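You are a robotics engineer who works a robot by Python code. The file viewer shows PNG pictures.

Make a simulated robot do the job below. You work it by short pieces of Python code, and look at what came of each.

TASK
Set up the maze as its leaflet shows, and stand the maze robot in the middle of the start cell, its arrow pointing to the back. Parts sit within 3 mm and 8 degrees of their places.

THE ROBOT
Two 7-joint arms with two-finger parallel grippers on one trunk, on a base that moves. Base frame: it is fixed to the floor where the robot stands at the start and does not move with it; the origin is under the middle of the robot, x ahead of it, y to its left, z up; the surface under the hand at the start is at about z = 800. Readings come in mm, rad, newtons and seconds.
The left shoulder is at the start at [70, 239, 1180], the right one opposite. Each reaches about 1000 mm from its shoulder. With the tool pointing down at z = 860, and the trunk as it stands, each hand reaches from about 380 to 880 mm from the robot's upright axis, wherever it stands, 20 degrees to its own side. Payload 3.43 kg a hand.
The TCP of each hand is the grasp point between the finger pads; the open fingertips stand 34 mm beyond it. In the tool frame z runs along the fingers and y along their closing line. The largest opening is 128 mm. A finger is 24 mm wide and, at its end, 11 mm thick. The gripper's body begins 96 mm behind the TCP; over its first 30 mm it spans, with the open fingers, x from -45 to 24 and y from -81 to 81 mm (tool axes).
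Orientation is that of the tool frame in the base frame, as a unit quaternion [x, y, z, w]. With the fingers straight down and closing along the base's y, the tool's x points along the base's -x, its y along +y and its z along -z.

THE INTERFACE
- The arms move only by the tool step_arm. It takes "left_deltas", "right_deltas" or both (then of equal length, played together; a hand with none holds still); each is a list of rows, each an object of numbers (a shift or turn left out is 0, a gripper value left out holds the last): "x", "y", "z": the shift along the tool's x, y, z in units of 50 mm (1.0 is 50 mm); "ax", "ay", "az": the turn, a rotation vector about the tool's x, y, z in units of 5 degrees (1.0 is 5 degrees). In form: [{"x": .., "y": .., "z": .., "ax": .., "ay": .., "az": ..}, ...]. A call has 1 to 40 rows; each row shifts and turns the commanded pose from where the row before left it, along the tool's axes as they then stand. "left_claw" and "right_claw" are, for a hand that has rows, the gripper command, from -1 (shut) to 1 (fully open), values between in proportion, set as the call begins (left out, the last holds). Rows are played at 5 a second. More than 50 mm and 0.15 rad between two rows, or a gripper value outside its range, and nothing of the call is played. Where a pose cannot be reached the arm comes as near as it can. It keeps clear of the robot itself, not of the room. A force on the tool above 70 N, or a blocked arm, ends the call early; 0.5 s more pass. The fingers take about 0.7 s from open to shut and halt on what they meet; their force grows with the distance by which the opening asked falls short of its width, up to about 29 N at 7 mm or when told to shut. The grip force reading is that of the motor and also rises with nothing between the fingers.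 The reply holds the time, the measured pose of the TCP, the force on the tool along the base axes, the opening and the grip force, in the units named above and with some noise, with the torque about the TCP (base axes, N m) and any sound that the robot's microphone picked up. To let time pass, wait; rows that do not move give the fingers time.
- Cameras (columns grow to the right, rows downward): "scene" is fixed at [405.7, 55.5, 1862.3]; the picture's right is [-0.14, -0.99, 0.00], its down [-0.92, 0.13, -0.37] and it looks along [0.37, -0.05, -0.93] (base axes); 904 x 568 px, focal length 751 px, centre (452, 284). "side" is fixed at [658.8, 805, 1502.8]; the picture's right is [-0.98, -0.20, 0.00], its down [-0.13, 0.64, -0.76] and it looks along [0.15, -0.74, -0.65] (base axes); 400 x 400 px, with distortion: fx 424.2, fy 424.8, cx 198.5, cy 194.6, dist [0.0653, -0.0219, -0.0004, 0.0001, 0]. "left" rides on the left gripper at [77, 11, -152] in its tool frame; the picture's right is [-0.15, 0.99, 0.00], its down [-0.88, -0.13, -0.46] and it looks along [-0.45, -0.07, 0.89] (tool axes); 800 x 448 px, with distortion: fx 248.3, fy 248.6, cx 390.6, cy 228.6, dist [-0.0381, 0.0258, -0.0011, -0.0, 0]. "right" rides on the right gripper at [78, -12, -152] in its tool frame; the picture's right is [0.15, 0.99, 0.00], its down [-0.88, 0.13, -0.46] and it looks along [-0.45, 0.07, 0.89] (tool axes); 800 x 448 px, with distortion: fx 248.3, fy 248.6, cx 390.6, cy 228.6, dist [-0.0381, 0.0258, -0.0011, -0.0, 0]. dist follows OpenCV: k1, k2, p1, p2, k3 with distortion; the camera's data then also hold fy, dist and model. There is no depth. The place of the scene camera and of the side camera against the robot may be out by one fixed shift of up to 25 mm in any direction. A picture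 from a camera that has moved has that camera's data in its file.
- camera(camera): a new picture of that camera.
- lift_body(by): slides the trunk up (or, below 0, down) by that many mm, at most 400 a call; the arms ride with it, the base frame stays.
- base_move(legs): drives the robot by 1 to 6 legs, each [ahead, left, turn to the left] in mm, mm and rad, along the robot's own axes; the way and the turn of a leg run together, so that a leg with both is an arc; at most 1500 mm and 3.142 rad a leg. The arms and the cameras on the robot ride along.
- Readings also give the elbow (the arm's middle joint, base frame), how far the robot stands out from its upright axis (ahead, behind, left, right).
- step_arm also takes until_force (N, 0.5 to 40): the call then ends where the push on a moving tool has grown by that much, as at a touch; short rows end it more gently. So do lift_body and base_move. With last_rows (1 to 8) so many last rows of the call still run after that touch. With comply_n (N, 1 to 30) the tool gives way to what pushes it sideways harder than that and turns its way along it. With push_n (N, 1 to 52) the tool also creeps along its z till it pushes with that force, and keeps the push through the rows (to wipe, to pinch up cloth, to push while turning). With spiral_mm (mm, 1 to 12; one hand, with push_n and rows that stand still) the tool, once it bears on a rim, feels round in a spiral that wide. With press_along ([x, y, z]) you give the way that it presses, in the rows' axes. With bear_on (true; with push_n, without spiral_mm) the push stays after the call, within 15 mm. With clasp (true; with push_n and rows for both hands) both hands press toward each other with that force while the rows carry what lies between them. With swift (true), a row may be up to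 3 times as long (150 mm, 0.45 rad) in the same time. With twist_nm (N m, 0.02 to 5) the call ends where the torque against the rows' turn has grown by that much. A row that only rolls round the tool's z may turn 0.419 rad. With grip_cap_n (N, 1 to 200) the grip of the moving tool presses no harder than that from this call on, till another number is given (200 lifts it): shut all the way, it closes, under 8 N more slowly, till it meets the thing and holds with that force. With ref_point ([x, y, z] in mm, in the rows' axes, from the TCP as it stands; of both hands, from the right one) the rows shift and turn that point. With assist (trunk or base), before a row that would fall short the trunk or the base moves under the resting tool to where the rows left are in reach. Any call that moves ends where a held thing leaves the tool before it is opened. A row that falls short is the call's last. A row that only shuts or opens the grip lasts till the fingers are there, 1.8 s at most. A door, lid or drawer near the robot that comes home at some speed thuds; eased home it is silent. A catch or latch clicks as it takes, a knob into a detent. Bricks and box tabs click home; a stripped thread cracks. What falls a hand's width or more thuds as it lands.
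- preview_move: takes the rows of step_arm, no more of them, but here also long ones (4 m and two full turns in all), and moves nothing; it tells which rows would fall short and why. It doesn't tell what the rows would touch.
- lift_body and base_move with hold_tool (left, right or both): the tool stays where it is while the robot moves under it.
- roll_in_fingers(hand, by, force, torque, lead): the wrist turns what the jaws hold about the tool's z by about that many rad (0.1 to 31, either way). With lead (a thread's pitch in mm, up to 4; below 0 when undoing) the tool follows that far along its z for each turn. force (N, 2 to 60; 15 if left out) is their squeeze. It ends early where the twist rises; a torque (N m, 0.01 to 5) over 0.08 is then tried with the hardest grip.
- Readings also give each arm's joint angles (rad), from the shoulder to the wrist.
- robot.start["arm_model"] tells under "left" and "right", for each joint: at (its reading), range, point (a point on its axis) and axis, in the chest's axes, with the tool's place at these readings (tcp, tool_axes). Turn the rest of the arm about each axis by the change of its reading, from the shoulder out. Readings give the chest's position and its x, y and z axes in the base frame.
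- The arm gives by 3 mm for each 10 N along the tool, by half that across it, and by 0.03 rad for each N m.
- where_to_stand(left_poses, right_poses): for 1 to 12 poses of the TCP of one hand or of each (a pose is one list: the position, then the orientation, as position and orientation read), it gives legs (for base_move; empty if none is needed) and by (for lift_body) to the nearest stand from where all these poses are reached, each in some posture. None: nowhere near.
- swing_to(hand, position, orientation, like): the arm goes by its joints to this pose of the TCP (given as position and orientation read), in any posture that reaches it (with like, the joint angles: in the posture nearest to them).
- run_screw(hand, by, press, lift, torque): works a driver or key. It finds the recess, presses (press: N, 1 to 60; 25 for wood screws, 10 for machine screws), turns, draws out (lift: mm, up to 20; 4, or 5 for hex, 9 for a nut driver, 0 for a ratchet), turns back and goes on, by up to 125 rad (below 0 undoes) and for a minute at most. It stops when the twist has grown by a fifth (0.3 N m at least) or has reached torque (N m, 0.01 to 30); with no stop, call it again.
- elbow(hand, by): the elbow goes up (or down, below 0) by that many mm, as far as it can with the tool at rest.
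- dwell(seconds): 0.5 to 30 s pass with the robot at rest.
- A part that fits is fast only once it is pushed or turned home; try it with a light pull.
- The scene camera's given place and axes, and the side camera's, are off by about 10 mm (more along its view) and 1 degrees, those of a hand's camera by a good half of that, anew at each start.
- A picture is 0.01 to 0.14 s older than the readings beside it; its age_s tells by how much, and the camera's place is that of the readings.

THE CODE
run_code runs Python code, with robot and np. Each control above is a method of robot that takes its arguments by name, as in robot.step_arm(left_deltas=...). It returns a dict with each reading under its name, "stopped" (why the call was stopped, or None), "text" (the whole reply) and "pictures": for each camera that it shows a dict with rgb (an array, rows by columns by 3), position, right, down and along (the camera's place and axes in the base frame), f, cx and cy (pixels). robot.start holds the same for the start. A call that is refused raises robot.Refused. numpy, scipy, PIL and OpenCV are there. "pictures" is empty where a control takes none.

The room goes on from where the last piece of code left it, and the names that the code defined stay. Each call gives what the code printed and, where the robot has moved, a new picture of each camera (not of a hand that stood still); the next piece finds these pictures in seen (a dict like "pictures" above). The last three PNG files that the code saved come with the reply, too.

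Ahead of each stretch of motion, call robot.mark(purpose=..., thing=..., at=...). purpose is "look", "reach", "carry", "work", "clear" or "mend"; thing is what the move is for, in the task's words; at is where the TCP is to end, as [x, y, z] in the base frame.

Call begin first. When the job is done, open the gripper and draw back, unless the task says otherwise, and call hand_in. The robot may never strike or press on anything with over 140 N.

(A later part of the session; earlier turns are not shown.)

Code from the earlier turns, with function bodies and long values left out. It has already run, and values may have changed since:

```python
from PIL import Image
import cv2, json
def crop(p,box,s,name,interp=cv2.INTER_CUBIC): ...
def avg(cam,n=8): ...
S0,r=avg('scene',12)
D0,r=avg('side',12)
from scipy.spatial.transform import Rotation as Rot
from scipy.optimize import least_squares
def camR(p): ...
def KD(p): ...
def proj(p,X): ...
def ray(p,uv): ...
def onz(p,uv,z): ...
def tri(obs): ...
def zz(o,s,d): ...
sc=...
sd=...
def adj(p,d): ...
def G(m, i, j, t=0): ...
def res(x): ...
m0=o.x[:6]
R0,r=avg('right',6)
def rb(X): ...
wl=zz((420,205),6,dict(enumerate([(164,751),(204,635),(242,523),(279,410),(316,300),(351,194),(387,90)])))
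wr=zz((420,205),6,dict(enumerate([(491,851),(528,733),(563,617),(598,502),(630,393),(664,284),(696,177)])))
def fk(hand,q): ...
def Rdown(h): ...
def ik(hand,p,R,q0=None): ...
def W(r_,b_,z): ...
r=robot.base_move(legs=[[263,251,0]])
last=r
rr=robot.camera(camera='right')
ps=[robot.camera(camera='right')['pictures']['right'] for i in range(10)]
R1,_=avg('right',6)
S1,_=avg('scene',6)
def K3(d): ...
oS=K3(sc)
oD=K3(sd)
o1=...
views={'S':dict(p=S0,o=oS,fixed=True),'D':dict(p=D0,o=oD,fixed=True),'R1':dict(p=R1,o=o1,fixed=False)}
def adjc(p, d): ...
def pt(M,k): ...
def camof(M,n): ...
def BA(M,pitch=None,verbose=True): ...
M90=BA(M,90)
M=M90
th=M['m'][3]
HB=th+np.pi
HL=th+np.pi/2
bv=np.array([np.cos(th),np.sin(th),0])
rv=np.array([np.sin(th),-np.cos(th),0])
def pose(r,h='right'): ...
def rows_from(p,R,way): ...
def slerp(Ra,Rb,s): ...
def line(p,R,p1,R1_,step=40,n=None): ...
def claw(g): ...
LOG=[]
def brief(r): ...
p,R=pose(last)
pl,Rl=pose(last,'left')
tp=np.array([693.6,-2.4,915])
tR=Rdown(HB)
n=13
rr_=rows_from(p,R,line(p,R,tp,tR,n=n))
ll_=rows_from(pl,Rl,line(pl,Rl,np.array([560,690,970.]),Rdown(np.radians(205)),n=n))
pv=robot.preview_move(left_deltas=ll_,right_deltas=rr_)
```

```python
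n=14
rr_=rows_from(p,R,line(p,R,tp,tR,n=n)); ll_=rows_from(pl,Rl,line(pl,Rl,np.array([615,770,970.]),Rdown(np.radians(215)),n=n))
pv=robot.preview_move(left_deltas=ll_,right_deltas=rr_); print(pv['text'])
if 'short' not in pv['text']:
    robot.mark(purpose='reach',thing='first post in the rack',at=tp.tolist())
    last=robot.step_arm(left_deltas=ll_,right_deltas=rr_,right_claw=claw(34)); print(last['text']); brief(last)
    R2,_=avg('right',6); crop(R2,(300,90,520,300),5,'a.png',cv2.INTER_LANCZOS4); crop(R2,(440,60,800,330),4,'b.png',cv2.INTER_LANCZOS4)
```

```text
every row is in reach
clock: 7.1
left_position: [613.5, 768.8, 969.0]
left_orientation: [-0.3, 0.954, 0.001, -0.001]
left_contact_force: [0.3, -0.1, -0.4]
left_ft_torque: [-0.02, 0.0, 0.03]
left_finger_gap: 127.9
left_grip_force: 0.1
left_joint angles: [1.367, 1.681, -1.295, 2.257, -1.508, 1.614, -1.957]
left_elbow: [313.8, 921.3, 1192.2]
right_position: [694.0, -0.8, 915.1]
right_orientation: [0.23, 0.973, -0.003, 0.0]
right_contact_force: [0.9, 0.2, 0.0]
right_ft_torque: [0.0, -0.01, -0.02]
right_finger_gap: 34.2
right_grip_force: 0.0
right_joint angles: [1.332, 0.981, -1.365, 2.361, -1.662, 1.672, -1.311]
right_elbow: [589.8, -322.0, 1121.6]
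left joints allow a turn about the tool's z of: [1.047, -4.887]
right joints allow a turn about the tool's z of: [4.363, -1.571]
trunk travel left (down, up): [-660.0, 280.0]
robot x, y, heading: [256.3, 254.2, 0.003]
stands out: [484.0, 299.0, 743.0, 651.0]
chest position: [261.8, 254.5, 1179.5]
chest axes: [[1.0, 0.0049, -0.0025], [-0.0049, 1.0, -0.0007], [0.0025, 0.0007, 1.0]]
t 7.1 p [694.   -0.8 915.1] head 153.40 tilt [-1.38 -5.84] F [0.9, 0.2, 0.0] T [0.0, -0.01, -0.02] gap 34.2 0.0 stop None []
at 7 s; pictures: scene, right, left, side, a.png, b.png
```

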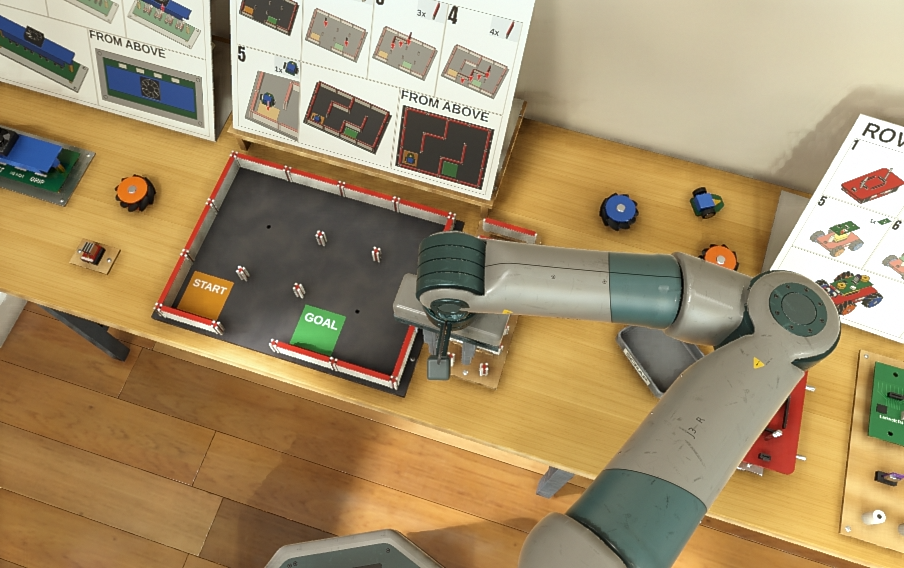

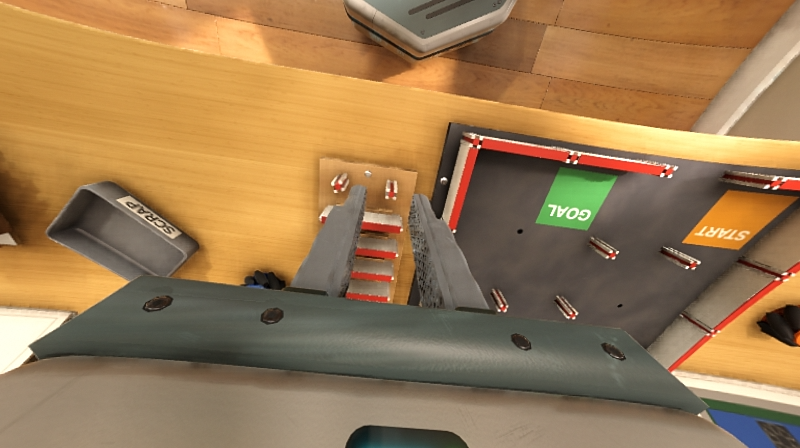

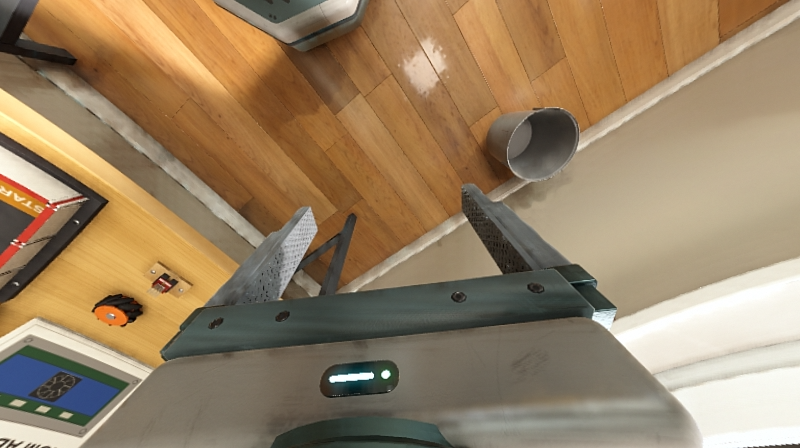

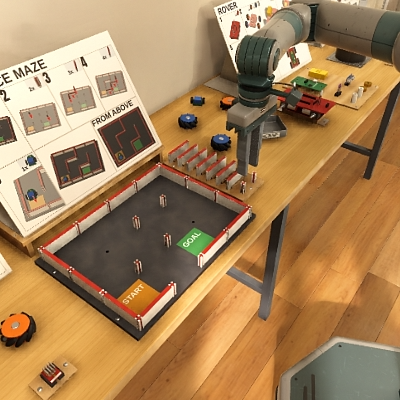

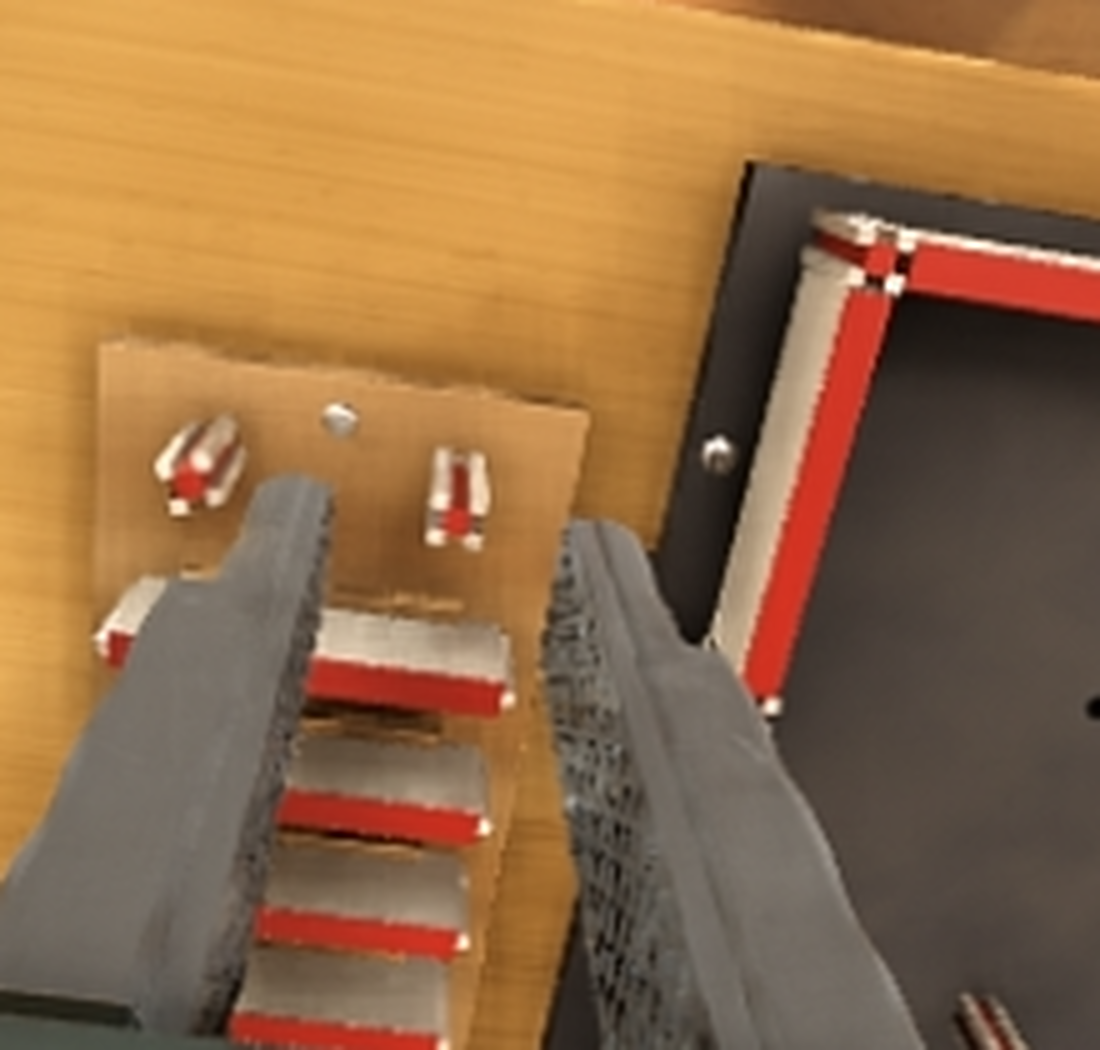

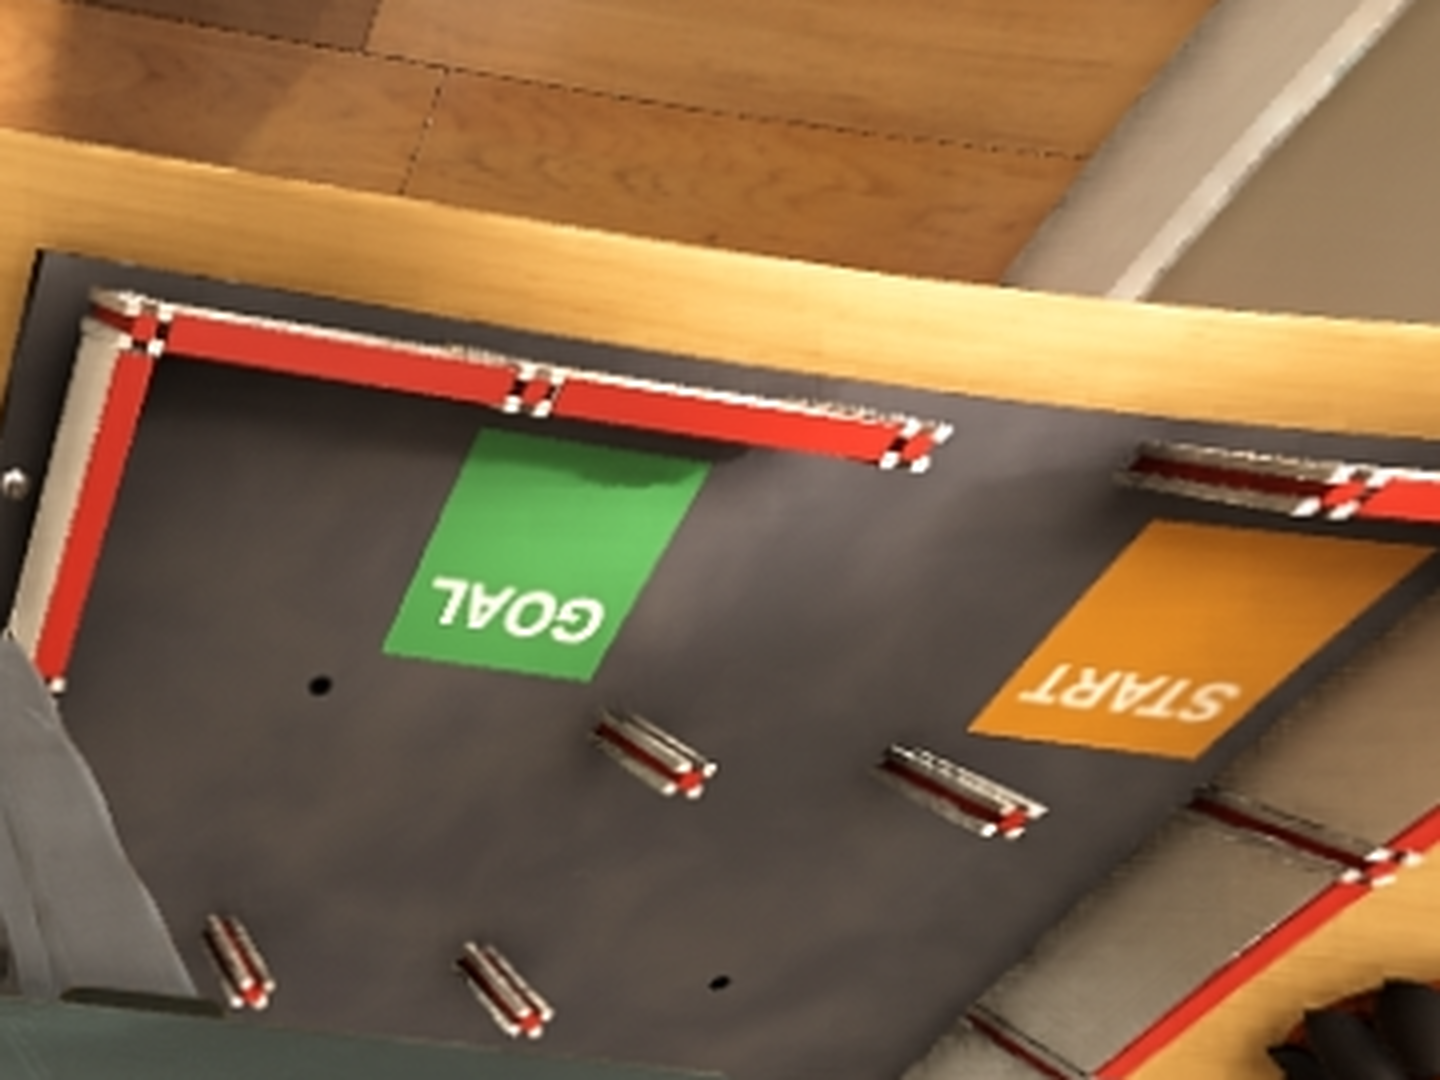

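```python
o2=zz((300,90),5,{('R',0):(455,522),('R',1):(190,484),('W',0,-1):(507,698),('W',0,1):(102,647),('W',1,-1):(485,827),('W',2,-1):(462,942),('P',4,0):(881,260)})
o2.update(zz((440,60),4,{('P',3,0):(534,389),('P',2,0):(916,445),('P',1,0):(1346,493),('P',2,1):(691,779),('P',1,1):(1013,821),('P',0,1):(1380,866),('P',3,2):(252,993),('P',2,2):(529,1022),('H',3,1):(320,686),('H',1,2):(720,983),('Q',2,1,-1):(479,427),('Q',2,-1,-1):(713,462),('Q',2,-1,1):(591,683),('Q',2,1,1):(382,651),('Q',0,1,-1):(1153,520),('Q',0,-1,1):(1196,760),('Q',0,1,1):(967,731)}))
views['R2']=dict(p=R2,o=o2,fixed=False); M=BA(M,90)
def rect(p,c,u,v,hw,hh,s):
    # rectified view of the plane through c; u to the right, v up
    xs=(np.arange(int(2*hw*s))+.5)/s-hw; ys=hh-(np.arange(int(2*hh*s))+.5)/s
    X=c+xs[None,:,None]*u+ys[:,None,None]*v
    uv=fproj(p,X.reshape(-1,3)).reshape(len(ys),len(xs),2).astype(np.float32)
    return cv2.remap(p['rgb'],uv[...,0],uv[...,1],cv2.INTER_CUBIC)
def fproj(p,X):
    Xc=(np.atleast_2d(X)-p['position'])@camR(p).T; x=Xc[:,0]/Xc[:,2]; y=Xc[:,1]/Xc[:,2]; K,D=KD(p)
    r2=x*x+y*y; k=1+D[0]*r2+D[1]*r2**2+D[4]*r2**3
    return np.c_[K[0,0]*(x*k+2*D[2]*x*y+D[3]*(r2+2*x*x))+K[0,2],K[1,1]*(y*k+D[2]*(r2+2*y*y)+2*D[3]*x*y)+K[1,2]]
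def grid(im,s,step=5):
    im=im.copy(); h,w=im.shape[:2]
    for k in range(-40,41):
        x=int(w/2+k*step*s); y=int(h/2+k*step*s); col=(0,255,255) if k==0 else (0,120,255)
        if 0<=x<w: im[::3,x]=col
        if 0<=y<h: im[y,::3]=col
    return im
c2=camof(M,'R2')
ims=[grid(rect(c2,pt(M,k),rv,bv,12,12,16),16) for k in [('R',0),('R',1),('P',4,0),('P',3,0),('P',2,0),('W',0,-1)]]
Image.fromarray(np.vstack([np.hstack(ims[:3]),np.hstack(ims[3:])])).save('a.png')
crop(R2,(375,170,415,240),14,'b.png',cv2.INTER_NEAREST)
crop(R2,(455,125,495,165),20,'c.png',cv2.INTER_NEAREST)
for pp,rd in [(R0,robot.start),(R2,last)]:
    p,R=pose(rd); print(R.T@(pp['position']-p), (camR(pp)@R*1000).round())
```

```text
rms 0.8410139262538836 theta -26.305373560738055
m [834.52 408.75 817.13  -0.46  90.    29.65]
q [32.09]
w [ 718.57  -36.04   -0.46  746.27  -49.6    -0.46  774.05  -63.45   -0.46  802.1   -77.11   -0.46  829.93  -90.77   -0.46  857.64 -104.56   -0.46
  885.26 -118.33   -0.46]
wl [ 40.63 845.69]
rp [697.3    2.1  675.23 -42.41 847.04]
mount [ 4.08  6.37  1.72  6.53  7.05 -0.78]
vS [ 5.47 12.51 -6.9   7.56  8.34  5.49]
vD [ 9.47 14.87  4.79  9.75  5.08  9.65]
vR1 [ 0.15  0.2  -0.66  0.7   2.29  0.53]
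vR2 [-0.09 -0.12  0.7  -0.32 -1.72 -0.58]
[  76.4   -12.5  -151.38] [[ 146.  989.   -3.]
 [-881.  129. -455.]
 [-450.   70.  890.]]
[  79.03  -13.29 -153.33] [[ 146.  989.   -3.]
 [-881.  129. -456.]
 [-451.   69.  890.]]
at 7 s; pictures: a.png, b.png, c.png
```

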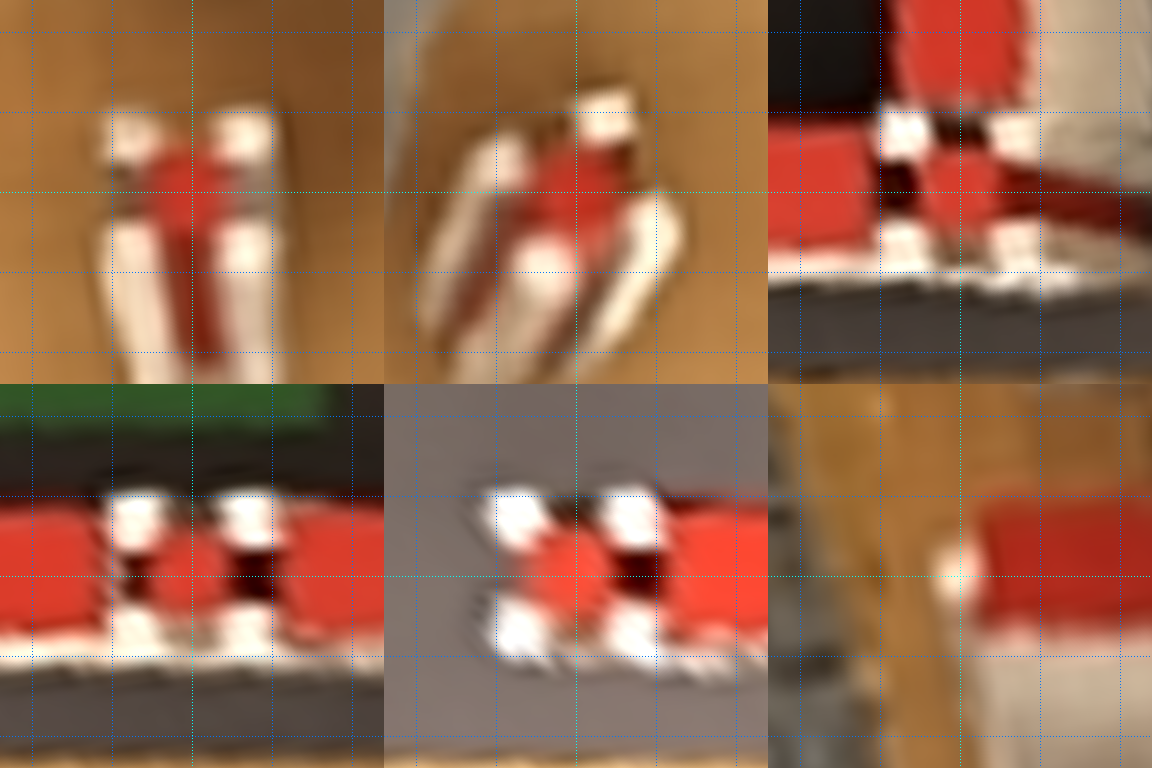

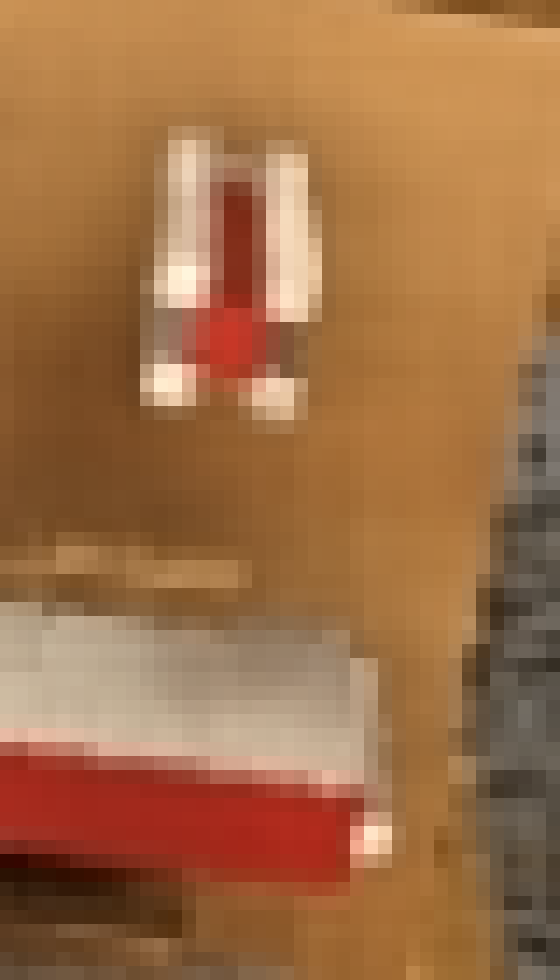

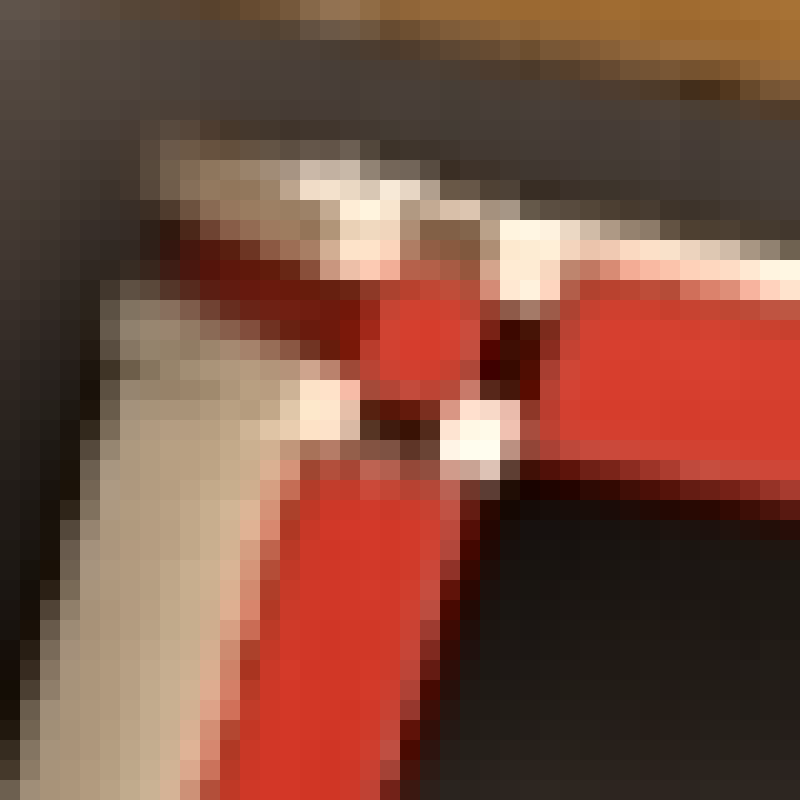

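```python
Rn=np.array([[146,989,-3],[-881,129,-455.5],[-450.5,69.5,890.]]); u_,_,vt_=np.linalg.svd(Rn); Rn=u_@vt_
TC0=dict(R2); TC0['position']=np.array([77.7,-12.3,-152.]); TC0['right'],TC0['down'],TC0['along']=Rn
def over(p,cam,segs,box,s,col=(0,255,0),im=None):
    x0,y0,x1,y1=box
    if im is None: im=cv2.resize(np.ascontiguousarray(p['rgb'][y0:y1,x0:x1]),None,fx=s,fy=s,interpolation=cv2.INTER_LANCZOS4)
    for sg in segs:
        uv=(fproj(cam,np.array(sg,float))-[x0,y0]+.5)*s-.5
        cv2.polylines(im,[np.round(uv*16).astype(np.int32)],False,col,1,cv2.LINE_AA,4)
    return im
def fsegs(g): return [[(12,s*g/2,0),(12,s*g/2,34),(-12,s*g/2,34),(-12,s*g/2,0)] for s in(-1,1)]+[[(12,s*g/2,34),(12,s*(g/2+11),34)] for s in(-1,1)]
TC=adjc(TC0,M['mount'])
def both(p,g,box,s): return over(p,TC0,fsegs(g),box,s,(255,0,255),over(p,TC,fsegs(g),box,s))
a=np.hstack([both(R1,128,(260,165,320,235),11),both(R0,128,(455,190,515,260),11)])
Image.fromarray(a).save('a.png')
Image.fromarray(both(R2,34.2,(335,175,445,245),12)).save('b.png')
```

```text
at 7 s; pictures: a.png, b.png
```

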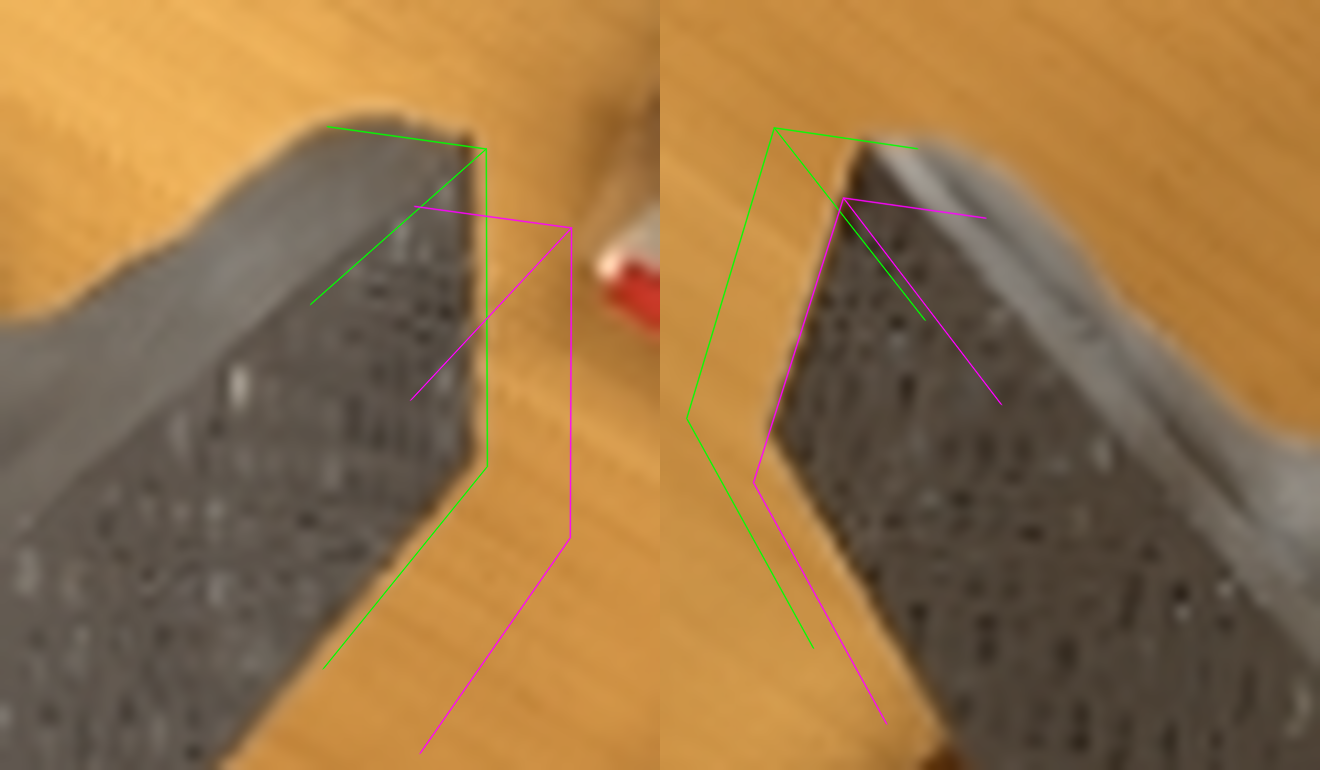

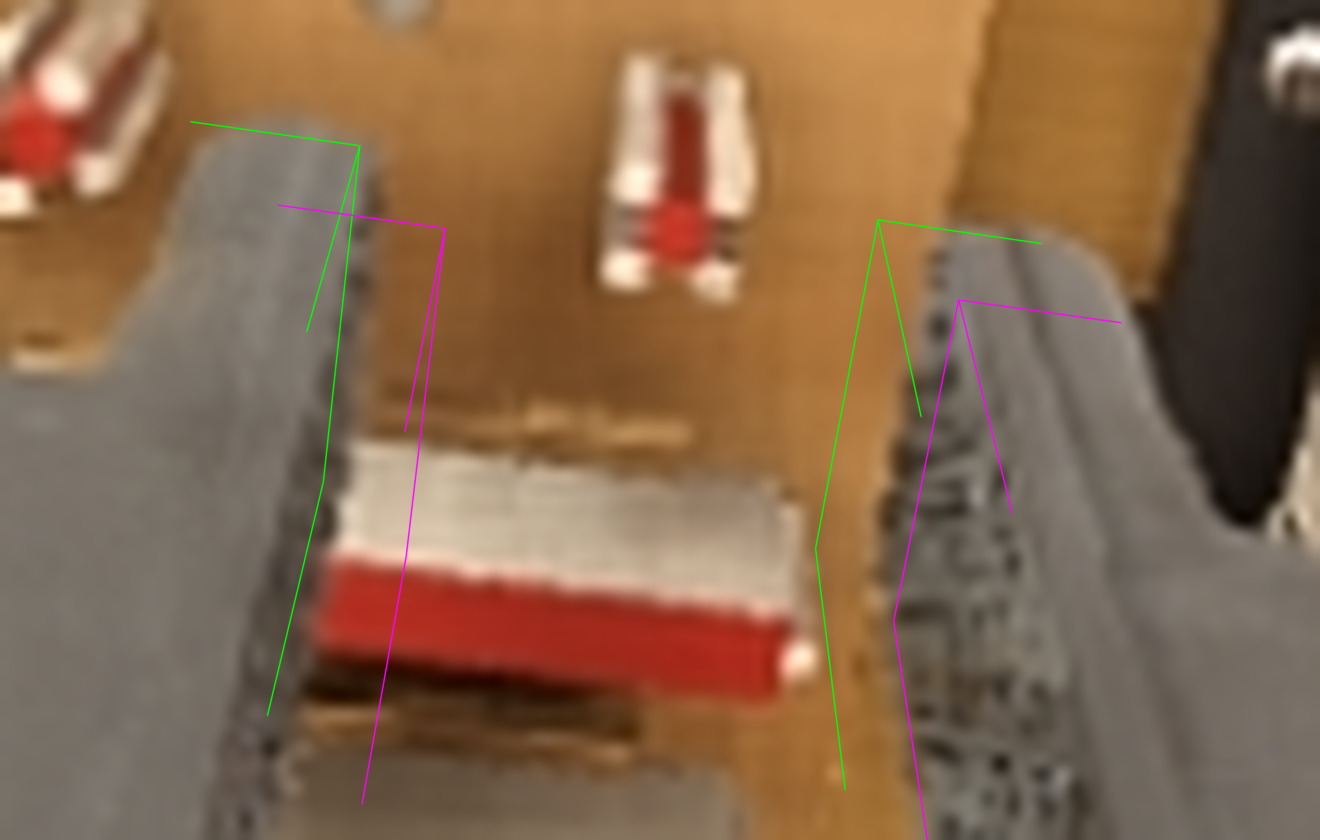

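```python
FO={}
FO.update(zz((260,165),11,{(128,-1,1):(474,133),(128,-1,-1):(476,462)})); FO.update(zz((455,190),11,{(128,1,1):(202,138),(128,1,-1):(108,433)}))
FO.update(zz((335,175),12,{(34.1,-1,1):(384,143),(34.1,-1,-1):(350,490),(34.1,1,1):(942,230),(34.1,1,-1):(876,562)}))
M['fg']=np.array([12.,0])
def BA(M,pitch=90,verbose=True):
    M=dict(M)
    for n in views: M.setdefault('v'+n,np.zeros(6))
    ks=list(M); ix=np.cumsum([0]+[len(M[k]) for k in ks])
    un=lambda x:{k:x[ix[i]:ix[i+1]] for i,k in enumerate(ks)}
    def f(x):
        A=un(x); r=[A['mount']/np.r_[4,4,8,[.008]*3],[(A['m'][4]-pitch)/.01],(A['fg']-[12,0])/[1,.5]]
        r.append((fproj(adjc(TC0,A['mount']),np.array([(k[2]*A['fg'][0],k[1]*(k[0]/2+A['fg'][1]),34) for k in FO]))-np.array(list(FO.values()))).ravel()/.3)
        for n,v in views.items():
            r.append(A['v'+n]/(np.r_[[15]*3,[.012]*3] if v['fixed'] else np.r_[[.8]*3,[.002]*3]))
            r.append((fproj(camof(A,n),np.array([pt(A,k) for k in v['o']]))-np.array(list(v['o'].values()))).ravel()/.25)
        return np.concatenate(r)
    o=least_squares(f,np.concatenate([M[k] for k in ks]),x_scale='jac',loss='soft_l1',f_scale=2); A=un(o.x)
    if verbose:
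        print('rms',np.std(o.fun),'theta',np.degrees(A['m'][3]),'finger res',o.fun[9:25]*.3)
        for k in A:
            print(k,A[k]*np.r_[1,1,1,1e3,1e3,1e3] if (k[0]=='v' or k=='mount') else A[k])
    return A
M=BA(M); TC=adjc(TC0,M['mount']); print(TC['position'])
def toolof(cam):
    R=camR(cam).T@camR(TC); return cam['position']-R@TC['position'],R
p,R=toolof(camof(M,'R2')); print(p,R[:,2]*1e3,pose(last)[0])
D2,_=avg('side',6); S2,_=avg('scene',6)
sg=[[p+R@np.array(q) for q in s] for s in fsegs(34.2)]
a=over(D2,camof(M,'D'),sg,(225,140,275,200),12)
p,R=toolof(camof(M,'R1')); sg=[[p+R@np.array(q) for q in s] for s in fsegs(128)]
b=over(S1,camof(M,'S'),sg,(400,170,560,250),9)
Image.fromarray(a).save('a.png');Image.fromarray(b).save('b.png')
```

```text
rms 0.8346976898081236 theta -26.04000540697122 finger res [ 0.11  0.41 -0.05  0.14  0.09  0.14 -0.04  0.24  0.23 -0.06 -0.31 -0.27  0.07 -0.45 -0.17 -0.16]
m [835.3  405.95 807.88  -0.45  90.    29.66]
q [32.09]
w [ 721.42  -39.39   -0.45  749.2   -52.84   -0.46  777.07  -66.57   -0.45  805.2   -80.11   -0.45  833.12  -93.65   -0.46  860.91 -107.33   -0.46
  888.61 -120.98   -0.46]
wl [ 40.65 836.33]
rp [699.94  -1.32 678.07 -45.94 837.81]
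mount [ 0.83  5.05 11.37  6.67  8.83 -4.95]
vS [ 9.33 13.14  2.57  7.63  7.15  1.12]
vD [11.19 19.57 13.35  9.67  1.64  6.62]
vR1 [-0.07 -0.14 -1.16  1.27  2.07  0.27]
vR2 [ 0.36  0.13  1.   -0.58 -1.23 -0.44]
fg [11.7   0.43]
[  68.25  -10.04 -144.18]
[693.03  -1.21 915.65] [  -1.28   -7.75 -999.97] [694.   -0.8 915.1]
at 7 s; pictures: a.png, b.png
```

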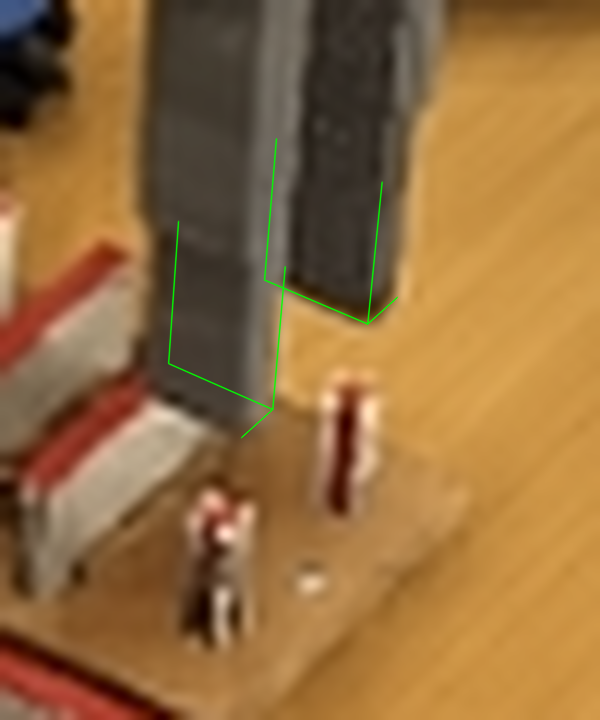

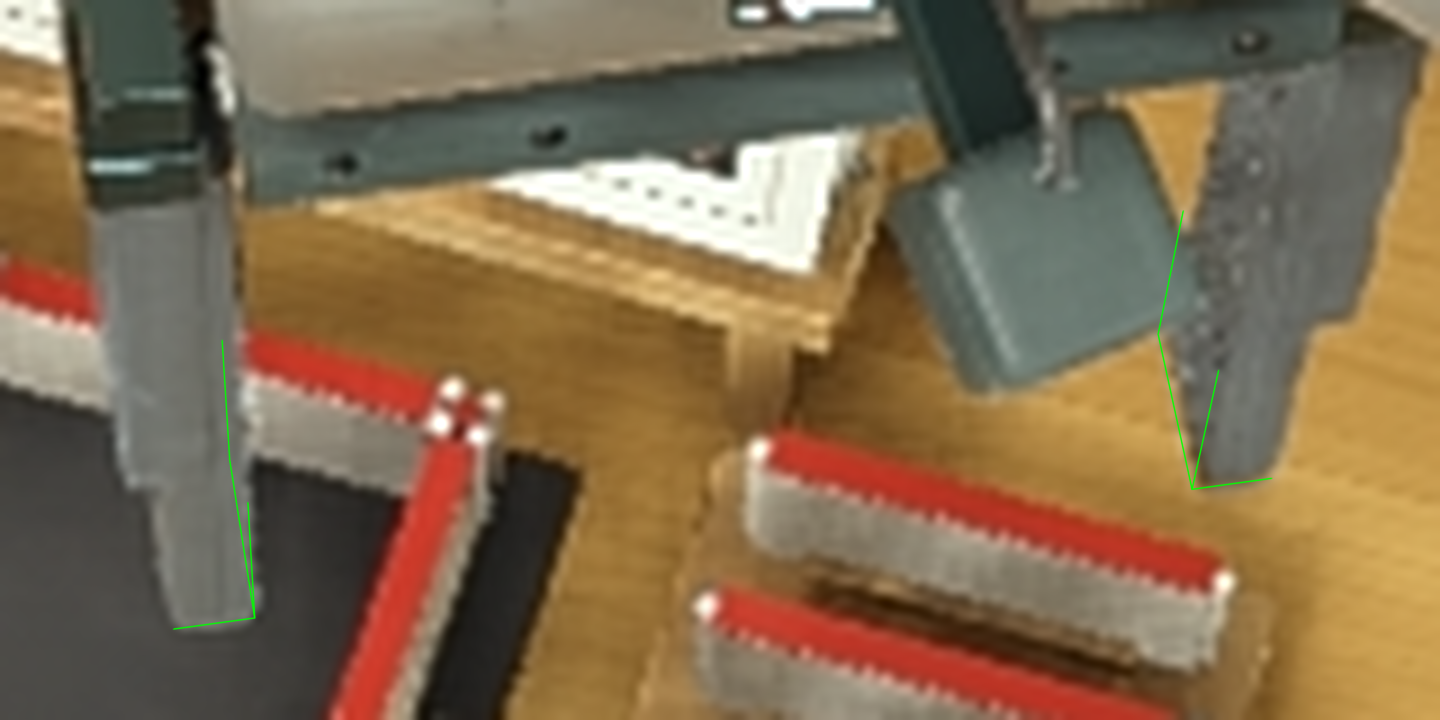

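```python
from scipy import ndimage as ndi
import time
def Rz(a): return Rot.from_euler('z',a).as_matrix()
def postboxes(top,R,h=30.):
    B=[(top+R@np.array([0,0,-h/2]),R,np.array([2.5,2.5,h/2-.01]),1)]
    for a in(-1,1):
        for b in(-1,1): B.append((top+R@np.array([3.5*a,3.5*b,-h/2]),R,np.array([1.5,1.5,h/2]),2))
    return B
WD=dict(L=39.4,T=42.,t=1.4,h=28.,w=4.)
def wallboxes(top,R,tongue=True):
    # local x along the wall, z up
    h=WD['h']; B=[(top+R@np.array([0,0,-.3]),R,np.array([WD['L'],WD['w'],.3]),3),(top+R@np.array([0,0,-h/2-.3]),R,np.array([WD['L'],WD['w'],h/2-.3]),4)]
    if tongue: B.append((top+R@np.array([0,0,-h/2-.3]),R,np.array([WD['T'],WD['t'],h/2-.3]),5))
    return B
POSTS=[(i,j) for i in range(5) for j in range(4) if (i,j) not in [(1,2),(3,1)]]
OUTER=[(i+.5,j) for i in range(4) for j in (0,3) if (i,j)!=(1,0)]+[(i,j+.5) for i in(0,4) for j in range(3)]
PLACED=[]; RACKW=list(range(7)); RACKP={0:0.,1:np.radians(25)}; HOLES=[(1,2),(3,1)]; NEWP=[]
def world(M):
    m=M['m']; t=m[3]; B=[]
    for i,j in POSTS+NEWP: B+=postboxes(G(m,i,j,1),Rz(t),m[5])
    for i,j in OUTER+PLACED: B+=wallboxes(G(m,i,j,0)+[0,0,WD['h']],Rz(t if j%1 else t-np.pi/2),(i,j) in PLACED)
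    for c in(0,2): B.append((G(m,c+.5,.5,0),Rz(t),np.array([M['q'][0],M['q'][0],.01]),6+c//2))
    for k in RACKW:
        w=M['w'].reshape(7,3)[k]; B+=wallboxes(np.r_[w[:2],M['wl'][1]],Rz(w[2]-np.pi/2))
    for k,a in RACKP.items(): B+=postboxes(pt(M,('R',k)),Rz(t+a))
    for i,j in HOLES:
        for a in range(4): B.append((G(m,i,j,0),Rz(a*np.pi/4),np.array([2.9,1.2,.01]),8))
    return B
def fray(p,uv):
    K,D=KD(p); xd=(uv[:,0]-K[0,2])/K[0,0]; yd=(uv[:,1]-K[1,2])/K[1,1]; x,y=xd.copy(),yd.copy()
    for i in range(15):
        r2=x*x+y*y; k=1+D[0]*r2+D[1]*r2**2
        x,y=.3*x+.7*(xd-2*D[2]*x*y-D[3]*(r2+2*x*x))/k,.3*y+.7*(yd-D[2]*(r2+2*y*y)-2*D[3]*x*y)/k
    d=np.c_[x,y,np.ones(len(x))]@camR(p); return d/np.linalg.norm(d,axis=1)[:,None]
def cast(o,D,B):
    dm=D.mean(0); dm/=np.linalg.norm(dm); cone=np.arccos((D@dm).min().clip(-1,1))
    tb=np.full(len(D),1e9); cl=np.zeros(len(D),int)
    for c,R,h,k in B:
        v=c-o; L=np.linalg.norm(v)
        if np.arccos(np.clip(v@dm/L,-1,1))>cone+np.arcsin(min(1,np.linalg.norm(h)/L)): continue
        ol=-v@R; inv=1/(D@R+1e-12); t1=(-h-ol)*inv; t2=(h-ol)*inv
        lo=np.minimum(t1,t2); tn=lo.max(1); hit=(tn<np.maximum(t1,t2).min(1))&(tn<tb)&(tn>0)
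        f=lo[hit].argmax(1)
        if abs(R[:,0]@bv)<.7: f=np.array([1,0,2])[f]
        tb[hit]=tn[hit]; cl[hit]=k*3+(f if k not in(3,6,7,8) else 0)
    return cl
SS=5
def subrays(cam,x0,y0,x1,y1):
    xs=x0-.5+(np.arange((x1-x0)*SS)+.5)/SS; ys=y0-.5+(np.arange((y1-y0)*SS)+.5)/SS
    U,V=np.meshgrid(xs,ys); return fray(cam,np.c_[U.ravel(),V.ravel()]),U.shape
def gmask(gap,held=None):
    m=np.zeros((448,800),np.uint8)
    cv2.fillPoly(m,[np.array([(0,365),(22,352),(20,328),(105,268),(150,268),(620,318),(715,400),(800,440),(800,448),(0,448)])],1)
    def hull(P): cv2.fillConvexPoly(m,cv2.convexHull(np.round(fproj(TC,np.array(P,float))).astype(np.int32)),1)
    for s in(-1,1):
        hull([(x*w,s*(gap/2+y),z) for x in(-1,1) for z,w,t in[(34,12.5,11.5),(0,14,14)] for y in(0,t)])
        hull([(x*w,s*(gap/2+y),z) for x in(-1,1) for z,w,t in[(4,14,20),(-35,16,26),(-85,18,27)] for y in(0,t)])
    if held is not None: hull([(x*held[0],y*held[1],z) for x in(-1,1) for y in(-1,1) for z in held[2:]])
    return cv2.dilate(m,np.ones((5,5),np.uint8))
YC=np.array([[.3,.59,.11],[.25,-.21,-.04],[-.085,-.165,.25]])
def locate(p,cam,X,B,mask=None,rad=8.,srch=3,sig=.55):
    uv=fproj(cam,X)[0]; H,Wd=p['rgb'].shape[:2]
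    Xc=camR(cam)@(X-cam['position'])
    if Xc[2]<50 or np.hypot(*Xc[:2])/Xc[2]>1.45: return None
    ring=fproj(cam,X+rad*np.array([[np.cos(a),np.sin(a),0] for a in np.arange(16)*np.pi/8]))
    rpx=max(4,int(np.ceil(abs(ring-uv).max()))+1); n=rpx+srch+3; cx,cy=np.round(uv).astype(int)
    if cx-n<0 or cy-n<0 or cx+n>=Wd or cy+n>=H: return None
    roi=np.zeros((2*n+1,2*n+1),np.uint8); cv2.fillConvexPoly(roi,np.round(ring-[cx-n,cy-n]).astype(np.int32),1); cv2.circle(roi,(n,n),3,1,-1)
    yy,xx=np.nonzero(roi)
    if mask is not None:
        ok=mask[yy+cy-n,xx+cx-n]==0
        if ok.mean()<.85: return None
        yy,xx=yy[ok],xx[ok]
    D,sh=subrays(cam,cx-n,cy-n,cx+n+1,cy+n+1); cl=cast(cam['position'],D,B).reshape(sh)
    C=[cv2.GaussianBlur((cl==k).astype(np.float32),(0,0),sig*SS) for k in np.unique(cl)]
    img=p['rgbf'][cy-n:cy+n+1,cx-n:cx+n+1]@YC.T
    def A_(d): return np.array([ndi.map_coordinates(c,[(yy-d[1]+.5)*SS-.5,(xx-d[0]+.5)*SS-.5],order=1) for c in C],float).T
    def rs(A,Y):
        mu=Y.mean(0); co=np.linalg.solve(A.T@A+.05*np.eye(A.shape[1]),A.T@(Y-mu)); return np.r_[(A@co+mu-Y).ravel(),np.sqrt(.05)*co.ravel()]
    A0=A_([0,0]); best=min((np.sum(rs(A0,img[yy+b,xx+a])**2)/(np.sum(img[yy+b,xx+a].var(0))*len(yy)+1),a,b) for a in range(-srch,srch+1) for b in range(-srch,srch+1))
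    Y=img[yy+best[2],xx+best[1]]
    o=least_squares(lambda d:rs(A_(d-10),Y),[10.,10],diff_step=5e-3,bounds=(8.5,11.5),max_nfev=15)
    q=np.sum(o.fun**2)/(np.sum(Y.var(0))*len(yy)+1)
    return uv+best[1:]+o.x-10,q,Y[:,0].std()
def visible(cam,X,B):
    d=X-cam['position']; L=np.linalg.norm(d); d=d/L
    for c,R,h,k in B:
        ol=(cam['position']-c)@R; inv=1/(d@R+1e-12); t1=(-h-ol)*inv; t2=(h-ol)*inv; tn=np.minimum(t1,t2).max()
        if tn<np.maximum(t1,t2).min() and 0<tn<L-4: return False
    return True
def feats(p,cam,mask=None,srch=3,qmax=.3):
    B=world(M); out={}
    ks=[('P',)+k for k in POSTS]+[('H',)+k for k in HOLES]+[('Q',c,a,b) for c in(0,2) for a in(-1,1) for b in(-1,1)]+[('W',k,s) for k in RACKW for s in(-1,1)]+[('R',k) for k in RACKP]
    for k in ks:
        X=pt(M,k)
        if not visible(cam,X,B): continue
        r=locate(p,cam,X,B,mask,{'P':8,'H':5.5,'Q':6,'W':6.5,'R':8}[k[0]],srch)
        if r is not None and r[1]<qmax and r[2]>8: out[k]=r[0]
    return out
t0=time.time()
for n,g in [('S',None),('D',None),('R1',128),('R2',34)]:
    v=views[n]; f_=feats(v['p'],camof(M,n),gmask(g) if g else None,2)
    d=np.array([f_[k]-v['o'][k] for k in f_ if k in v['o']]); print(n,len(v['o']),len(f_),d.mean(0),d.std(0),[k for k in v['o'] if k not in f_],time.time()-t0)
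    v['man']=v['o']; v['o']=f_
M=BA(M); TC=adjc(TC0,M['mount'])
for n,v in views.items():
    e=fproj(camof(M,n),np.array([pt(M,k) for k in v['o']]))-np.array(list(v['o'].values())); print(n,e.std(0),[(k,x) for k,x in zip(v['o'],e) if abs(x).max()>.4])
im=R2['rgb'].copy(); im[gmask(34)>0]//=2; Image.fromarray(im).save('a.png')
```

```text
S 40 43 [-0.07 -0.34] [0.18 0.54] [('W', 5, 1)] 1.5663926601409912
D 25 37 [ 0.02 -0.16] [0.19 0.41] [('P', 4, 2)] 2.6069400310516357
R1 37 39 [-0.22  0.25] [0.53 0.65] [] 3.6065473556518555
R2 24 18 [-0.2   0.12] [0.32 0.32] [('R', 1), ('W', 0, 1), ('P', 1, 0), ('P', 0, 1), ('P', 3, 2), ('P', 2, 2), ('Q', 2, -1, -1)] 4.322976589202881
rms 1.405957388908335 theta -26.036000853754715 finger res [ 0.11  0.4  -0.05  0.13  0.09  0.15 -0.03  0.25  0.22 -0.06 -0.31 -0.27  0.06 -0.45 -0.18 -0.15]
m [835.43 405.9  807.53  -0.45  90.    30.11]
q [32.07]
w [ 721.49  -39.32   -0.46  749.25  -52.97   -0.45  777.15  -66.64   -0.46  804.92  -80.22   -0.46  832.91  -93.82   -0.45  862.92 -108.77   -0.4
  890.19 -121.49   -0.47]
wl [ 40.69 837.34]
rp [699.95  -1.   678.62 -46.1  838.69]
mount [ 0.88  5.14 11.38  7.13  8.57 -5.01]
vS [ 6.61 12.2   2.18  6.65  9.73  1.19]
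vD [10.52 12.41 13.79  1.86  2.07  4.25]
vR1 [-0.02 -0.39 -0.84  0.73  2.37  0.4 ]
vR2 [ 0.38  0.38  0.74 -0.05 -1.41 -0.63]
fg [11.7   0.43]
S [0.09 0.38] [(('P', 3, 3), array([-0.21,  1.73])), (('W', 6, 1), array([ 0.04, -0.56])), (('R', 1), array([-0.08,  1.52]))]
D [0.46 0.55] [(('P', 3, 2), array([-0.36,  1.01])), (('W', 1, -1), array([-0.32,  0.7 ])), (('W', 3, 1), array([-1.01, -1.89])), (('W', 4, -1), array([-1.21, -1.39])), (('W', 4, 1), array([1.27, 1.28])), (('W', 5, -1), array([1.22, 0.12])), (('W', 5, 1), array([-0.09,  0.73])), (('W', 6, -1), array([1.37, 0.67])), (('W', 6, 1), array([-0.31, -0.41])), (('R', 0), array([0.08, 0.48])), (('R', 1), array([-0.18, -0.41]))]
R1 [0.31 0.47] [(('Q', 2, -1, -1), array([ 1.52, -2.48])), (('W', 6, -1), array([-0.53,  1.2 ])), (('W', 6, 1), array([ 0.86, -0.71]))]
R2 [0.1  0.11] []
at 7 s; pictures: a.png
```

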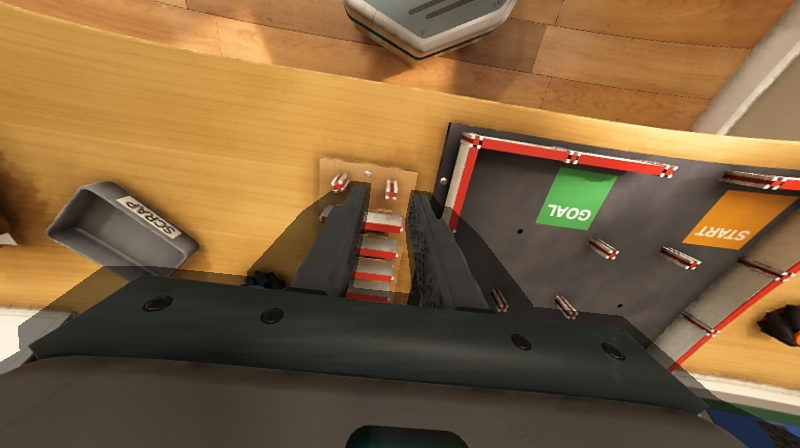

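```python
for n in ['S','D','R1']:
    v=views[n]; o={}
    for k,x in v['o'].items():
        if k in v['man']: o[k]=x if np.linalg.norm(x-v['man'][k])<.75 else v['man'][k]
        elif k[0]!='W': o[k]=x
    for k in v['man']: o.setdefault(k,v['man'][k])
    v['o']=o
views['R2']['o'][('R',1)]=views['R2']['man'][('R',1)]
M=BA(M,verbose=False); TC=adjc(TC0,M['mount'])
def setM():
    global th,HB,HL,bv,rv,TC
    th=M['m'][3]; HB=th+np.pi; HL=th+np.pi/2; bv=np.array([np.cos(th),np.sin(th),0]); rv=np.array([np.sin(th),-np.cos(th),0]); TC=adjc(TC0,M['mount'])
setM(); print(M['m'],M['rp'],M['w'].reshape(7,3)*[1,1,57.3],M['wl'])
NV=[2]
def look(held=None,n=4,quiet=False):
    global cur,curcam,curp
    p,_=avg('right',n); c0=adjc(p,M['mount']); mask=gmask(last['right_finger_gap'],held); cam=c0
    for srch in(3,1):
        o=feats(p,cam,mask,srch); X=np.array([pt(M,k) for k in o]); U=np.array(list(o.values()))
        f=lambda d:np.r_[(fproj(adjc(c0,d),X)-U).ravel()/.15,d/np.r_[[1.5]*3,[.004]*3]]
        s=least_squares(f,np.zeros(6),x_scale=np.r_[[1]*3,[.003]*3],loss='soft_l1')
        s=least_squares(f,s.x,x_scale=np.r_[[1]*3,[.003]*3],loss='cauchy',f_scale=1.5); cam=adjc(c0,s.x)
    e=fproj(cam,X)-U; ok=abs(e).max(1)<.5
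    NV[0]+=1; nm='R%d'%NV[0]; views[nm]=dict(p=p,o={k:o[k] for k,g in zip(o,ok) if g},fixed=False); M['v'+nm]=s.x
    cur=toolof(cam); curcam=cam; curp=p; P_,R_=cur
    if not quiet: print(nm,'n',ok.sum(),'/',len(ok),'rms',e[ok].std(0),'corr',s.x*np.r_[1,1,1,1e3,1e3,1e3],'\n  TCP',P_,'head-th %.2f'%((np.degrees(np.arctan2(R_[1,0],R_[0,0])-th))%360),'tilt',R_[:2,2]*1e3,'cam-read',P_-pose(last)[0])
    return cur
look()
def go(way,**kw):
    global last,cur
    last=robot.step_arm(right_deltas=rows_from(*cur,way),**kw); cur=way[-1] if not last['stopped'] else pose(last); LOG.append({k:v for k,v in last.items() if k!='pictures'}); brief(last); return last
def descend(p1,R1_,n=5,lat=.5):
    # sideways part and turn done in the first part of the way down
    p,R=cur; t=np.arange(1,n+1)/n; s=3*t**2-2*t**3; u=np.minimum(1,s/lat); u=1-(1-u)**2
    return [(np.r_[p[:2]+(p1-p)[:2]*b,p[2]+(p1-p)[2]*a],slerp(R,R1_,b)) for a,b in zip(s,u)]
tp=pt(M,('R',0))+[0,0,16]
robot.mark(purpose='reach',thing='first post in the rack',at=tp.tolist())
go(descend(tp,Rdown(HB),5)); print('target',tp); look()
crop(curp,(335,175,445,245),10,'a.png',cv2.INTER_LANCZOS4)
```

```text
[835.54 405.98 807.71  -0.45  90.    29.95] [700.26  -0.96 678.23 -45.97 837.54] [[ 721.64  -39.3   -26.05]
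 [ 749.4   -52.87  -25.98]
 [ 777.27  -66.53  -26.02]
 [ 805.17  -80.16  -25.98]
 [ 833.08  -93.71  -26.2 ]
 [ 860.69 -107.22  -26.47]
 [ 888.38 -120.75  -26.16]] [ 40.6  837.47]
R3 n 18 / 18 rms [0.11 0.1 ] corr [ 0.4   0.55  0.88  0.4  -1.01 -0.53] 
  TCP [693.22  -1.19 915.88] head-th 179.42 tilt [-2.16 -7.31] cam-read [-0.78 -0.39  0.78]
t 8.5 p [700.7  -0.2 854.7] head 153.87 tilt [-3.44  2.85] F [1.0, 0.7, -0.8] T [-0.03, 0.04, 0.01] gap 34.2 0.0 stop None []
target [700.26  -0.96 853.54]
R4 n 11 / 11 rms [0.09 0.14] corr [-0.8   1.02  0.2   0.58 -0.39  0.05] 
  TCP [700.8   -1.23 853.64] head-th 179.92 tilt [-2.03 -0.75] cam-read [ 0.1  -1.03 -1.06]
at 9 s; pictures: scene, right, side, a.png
```

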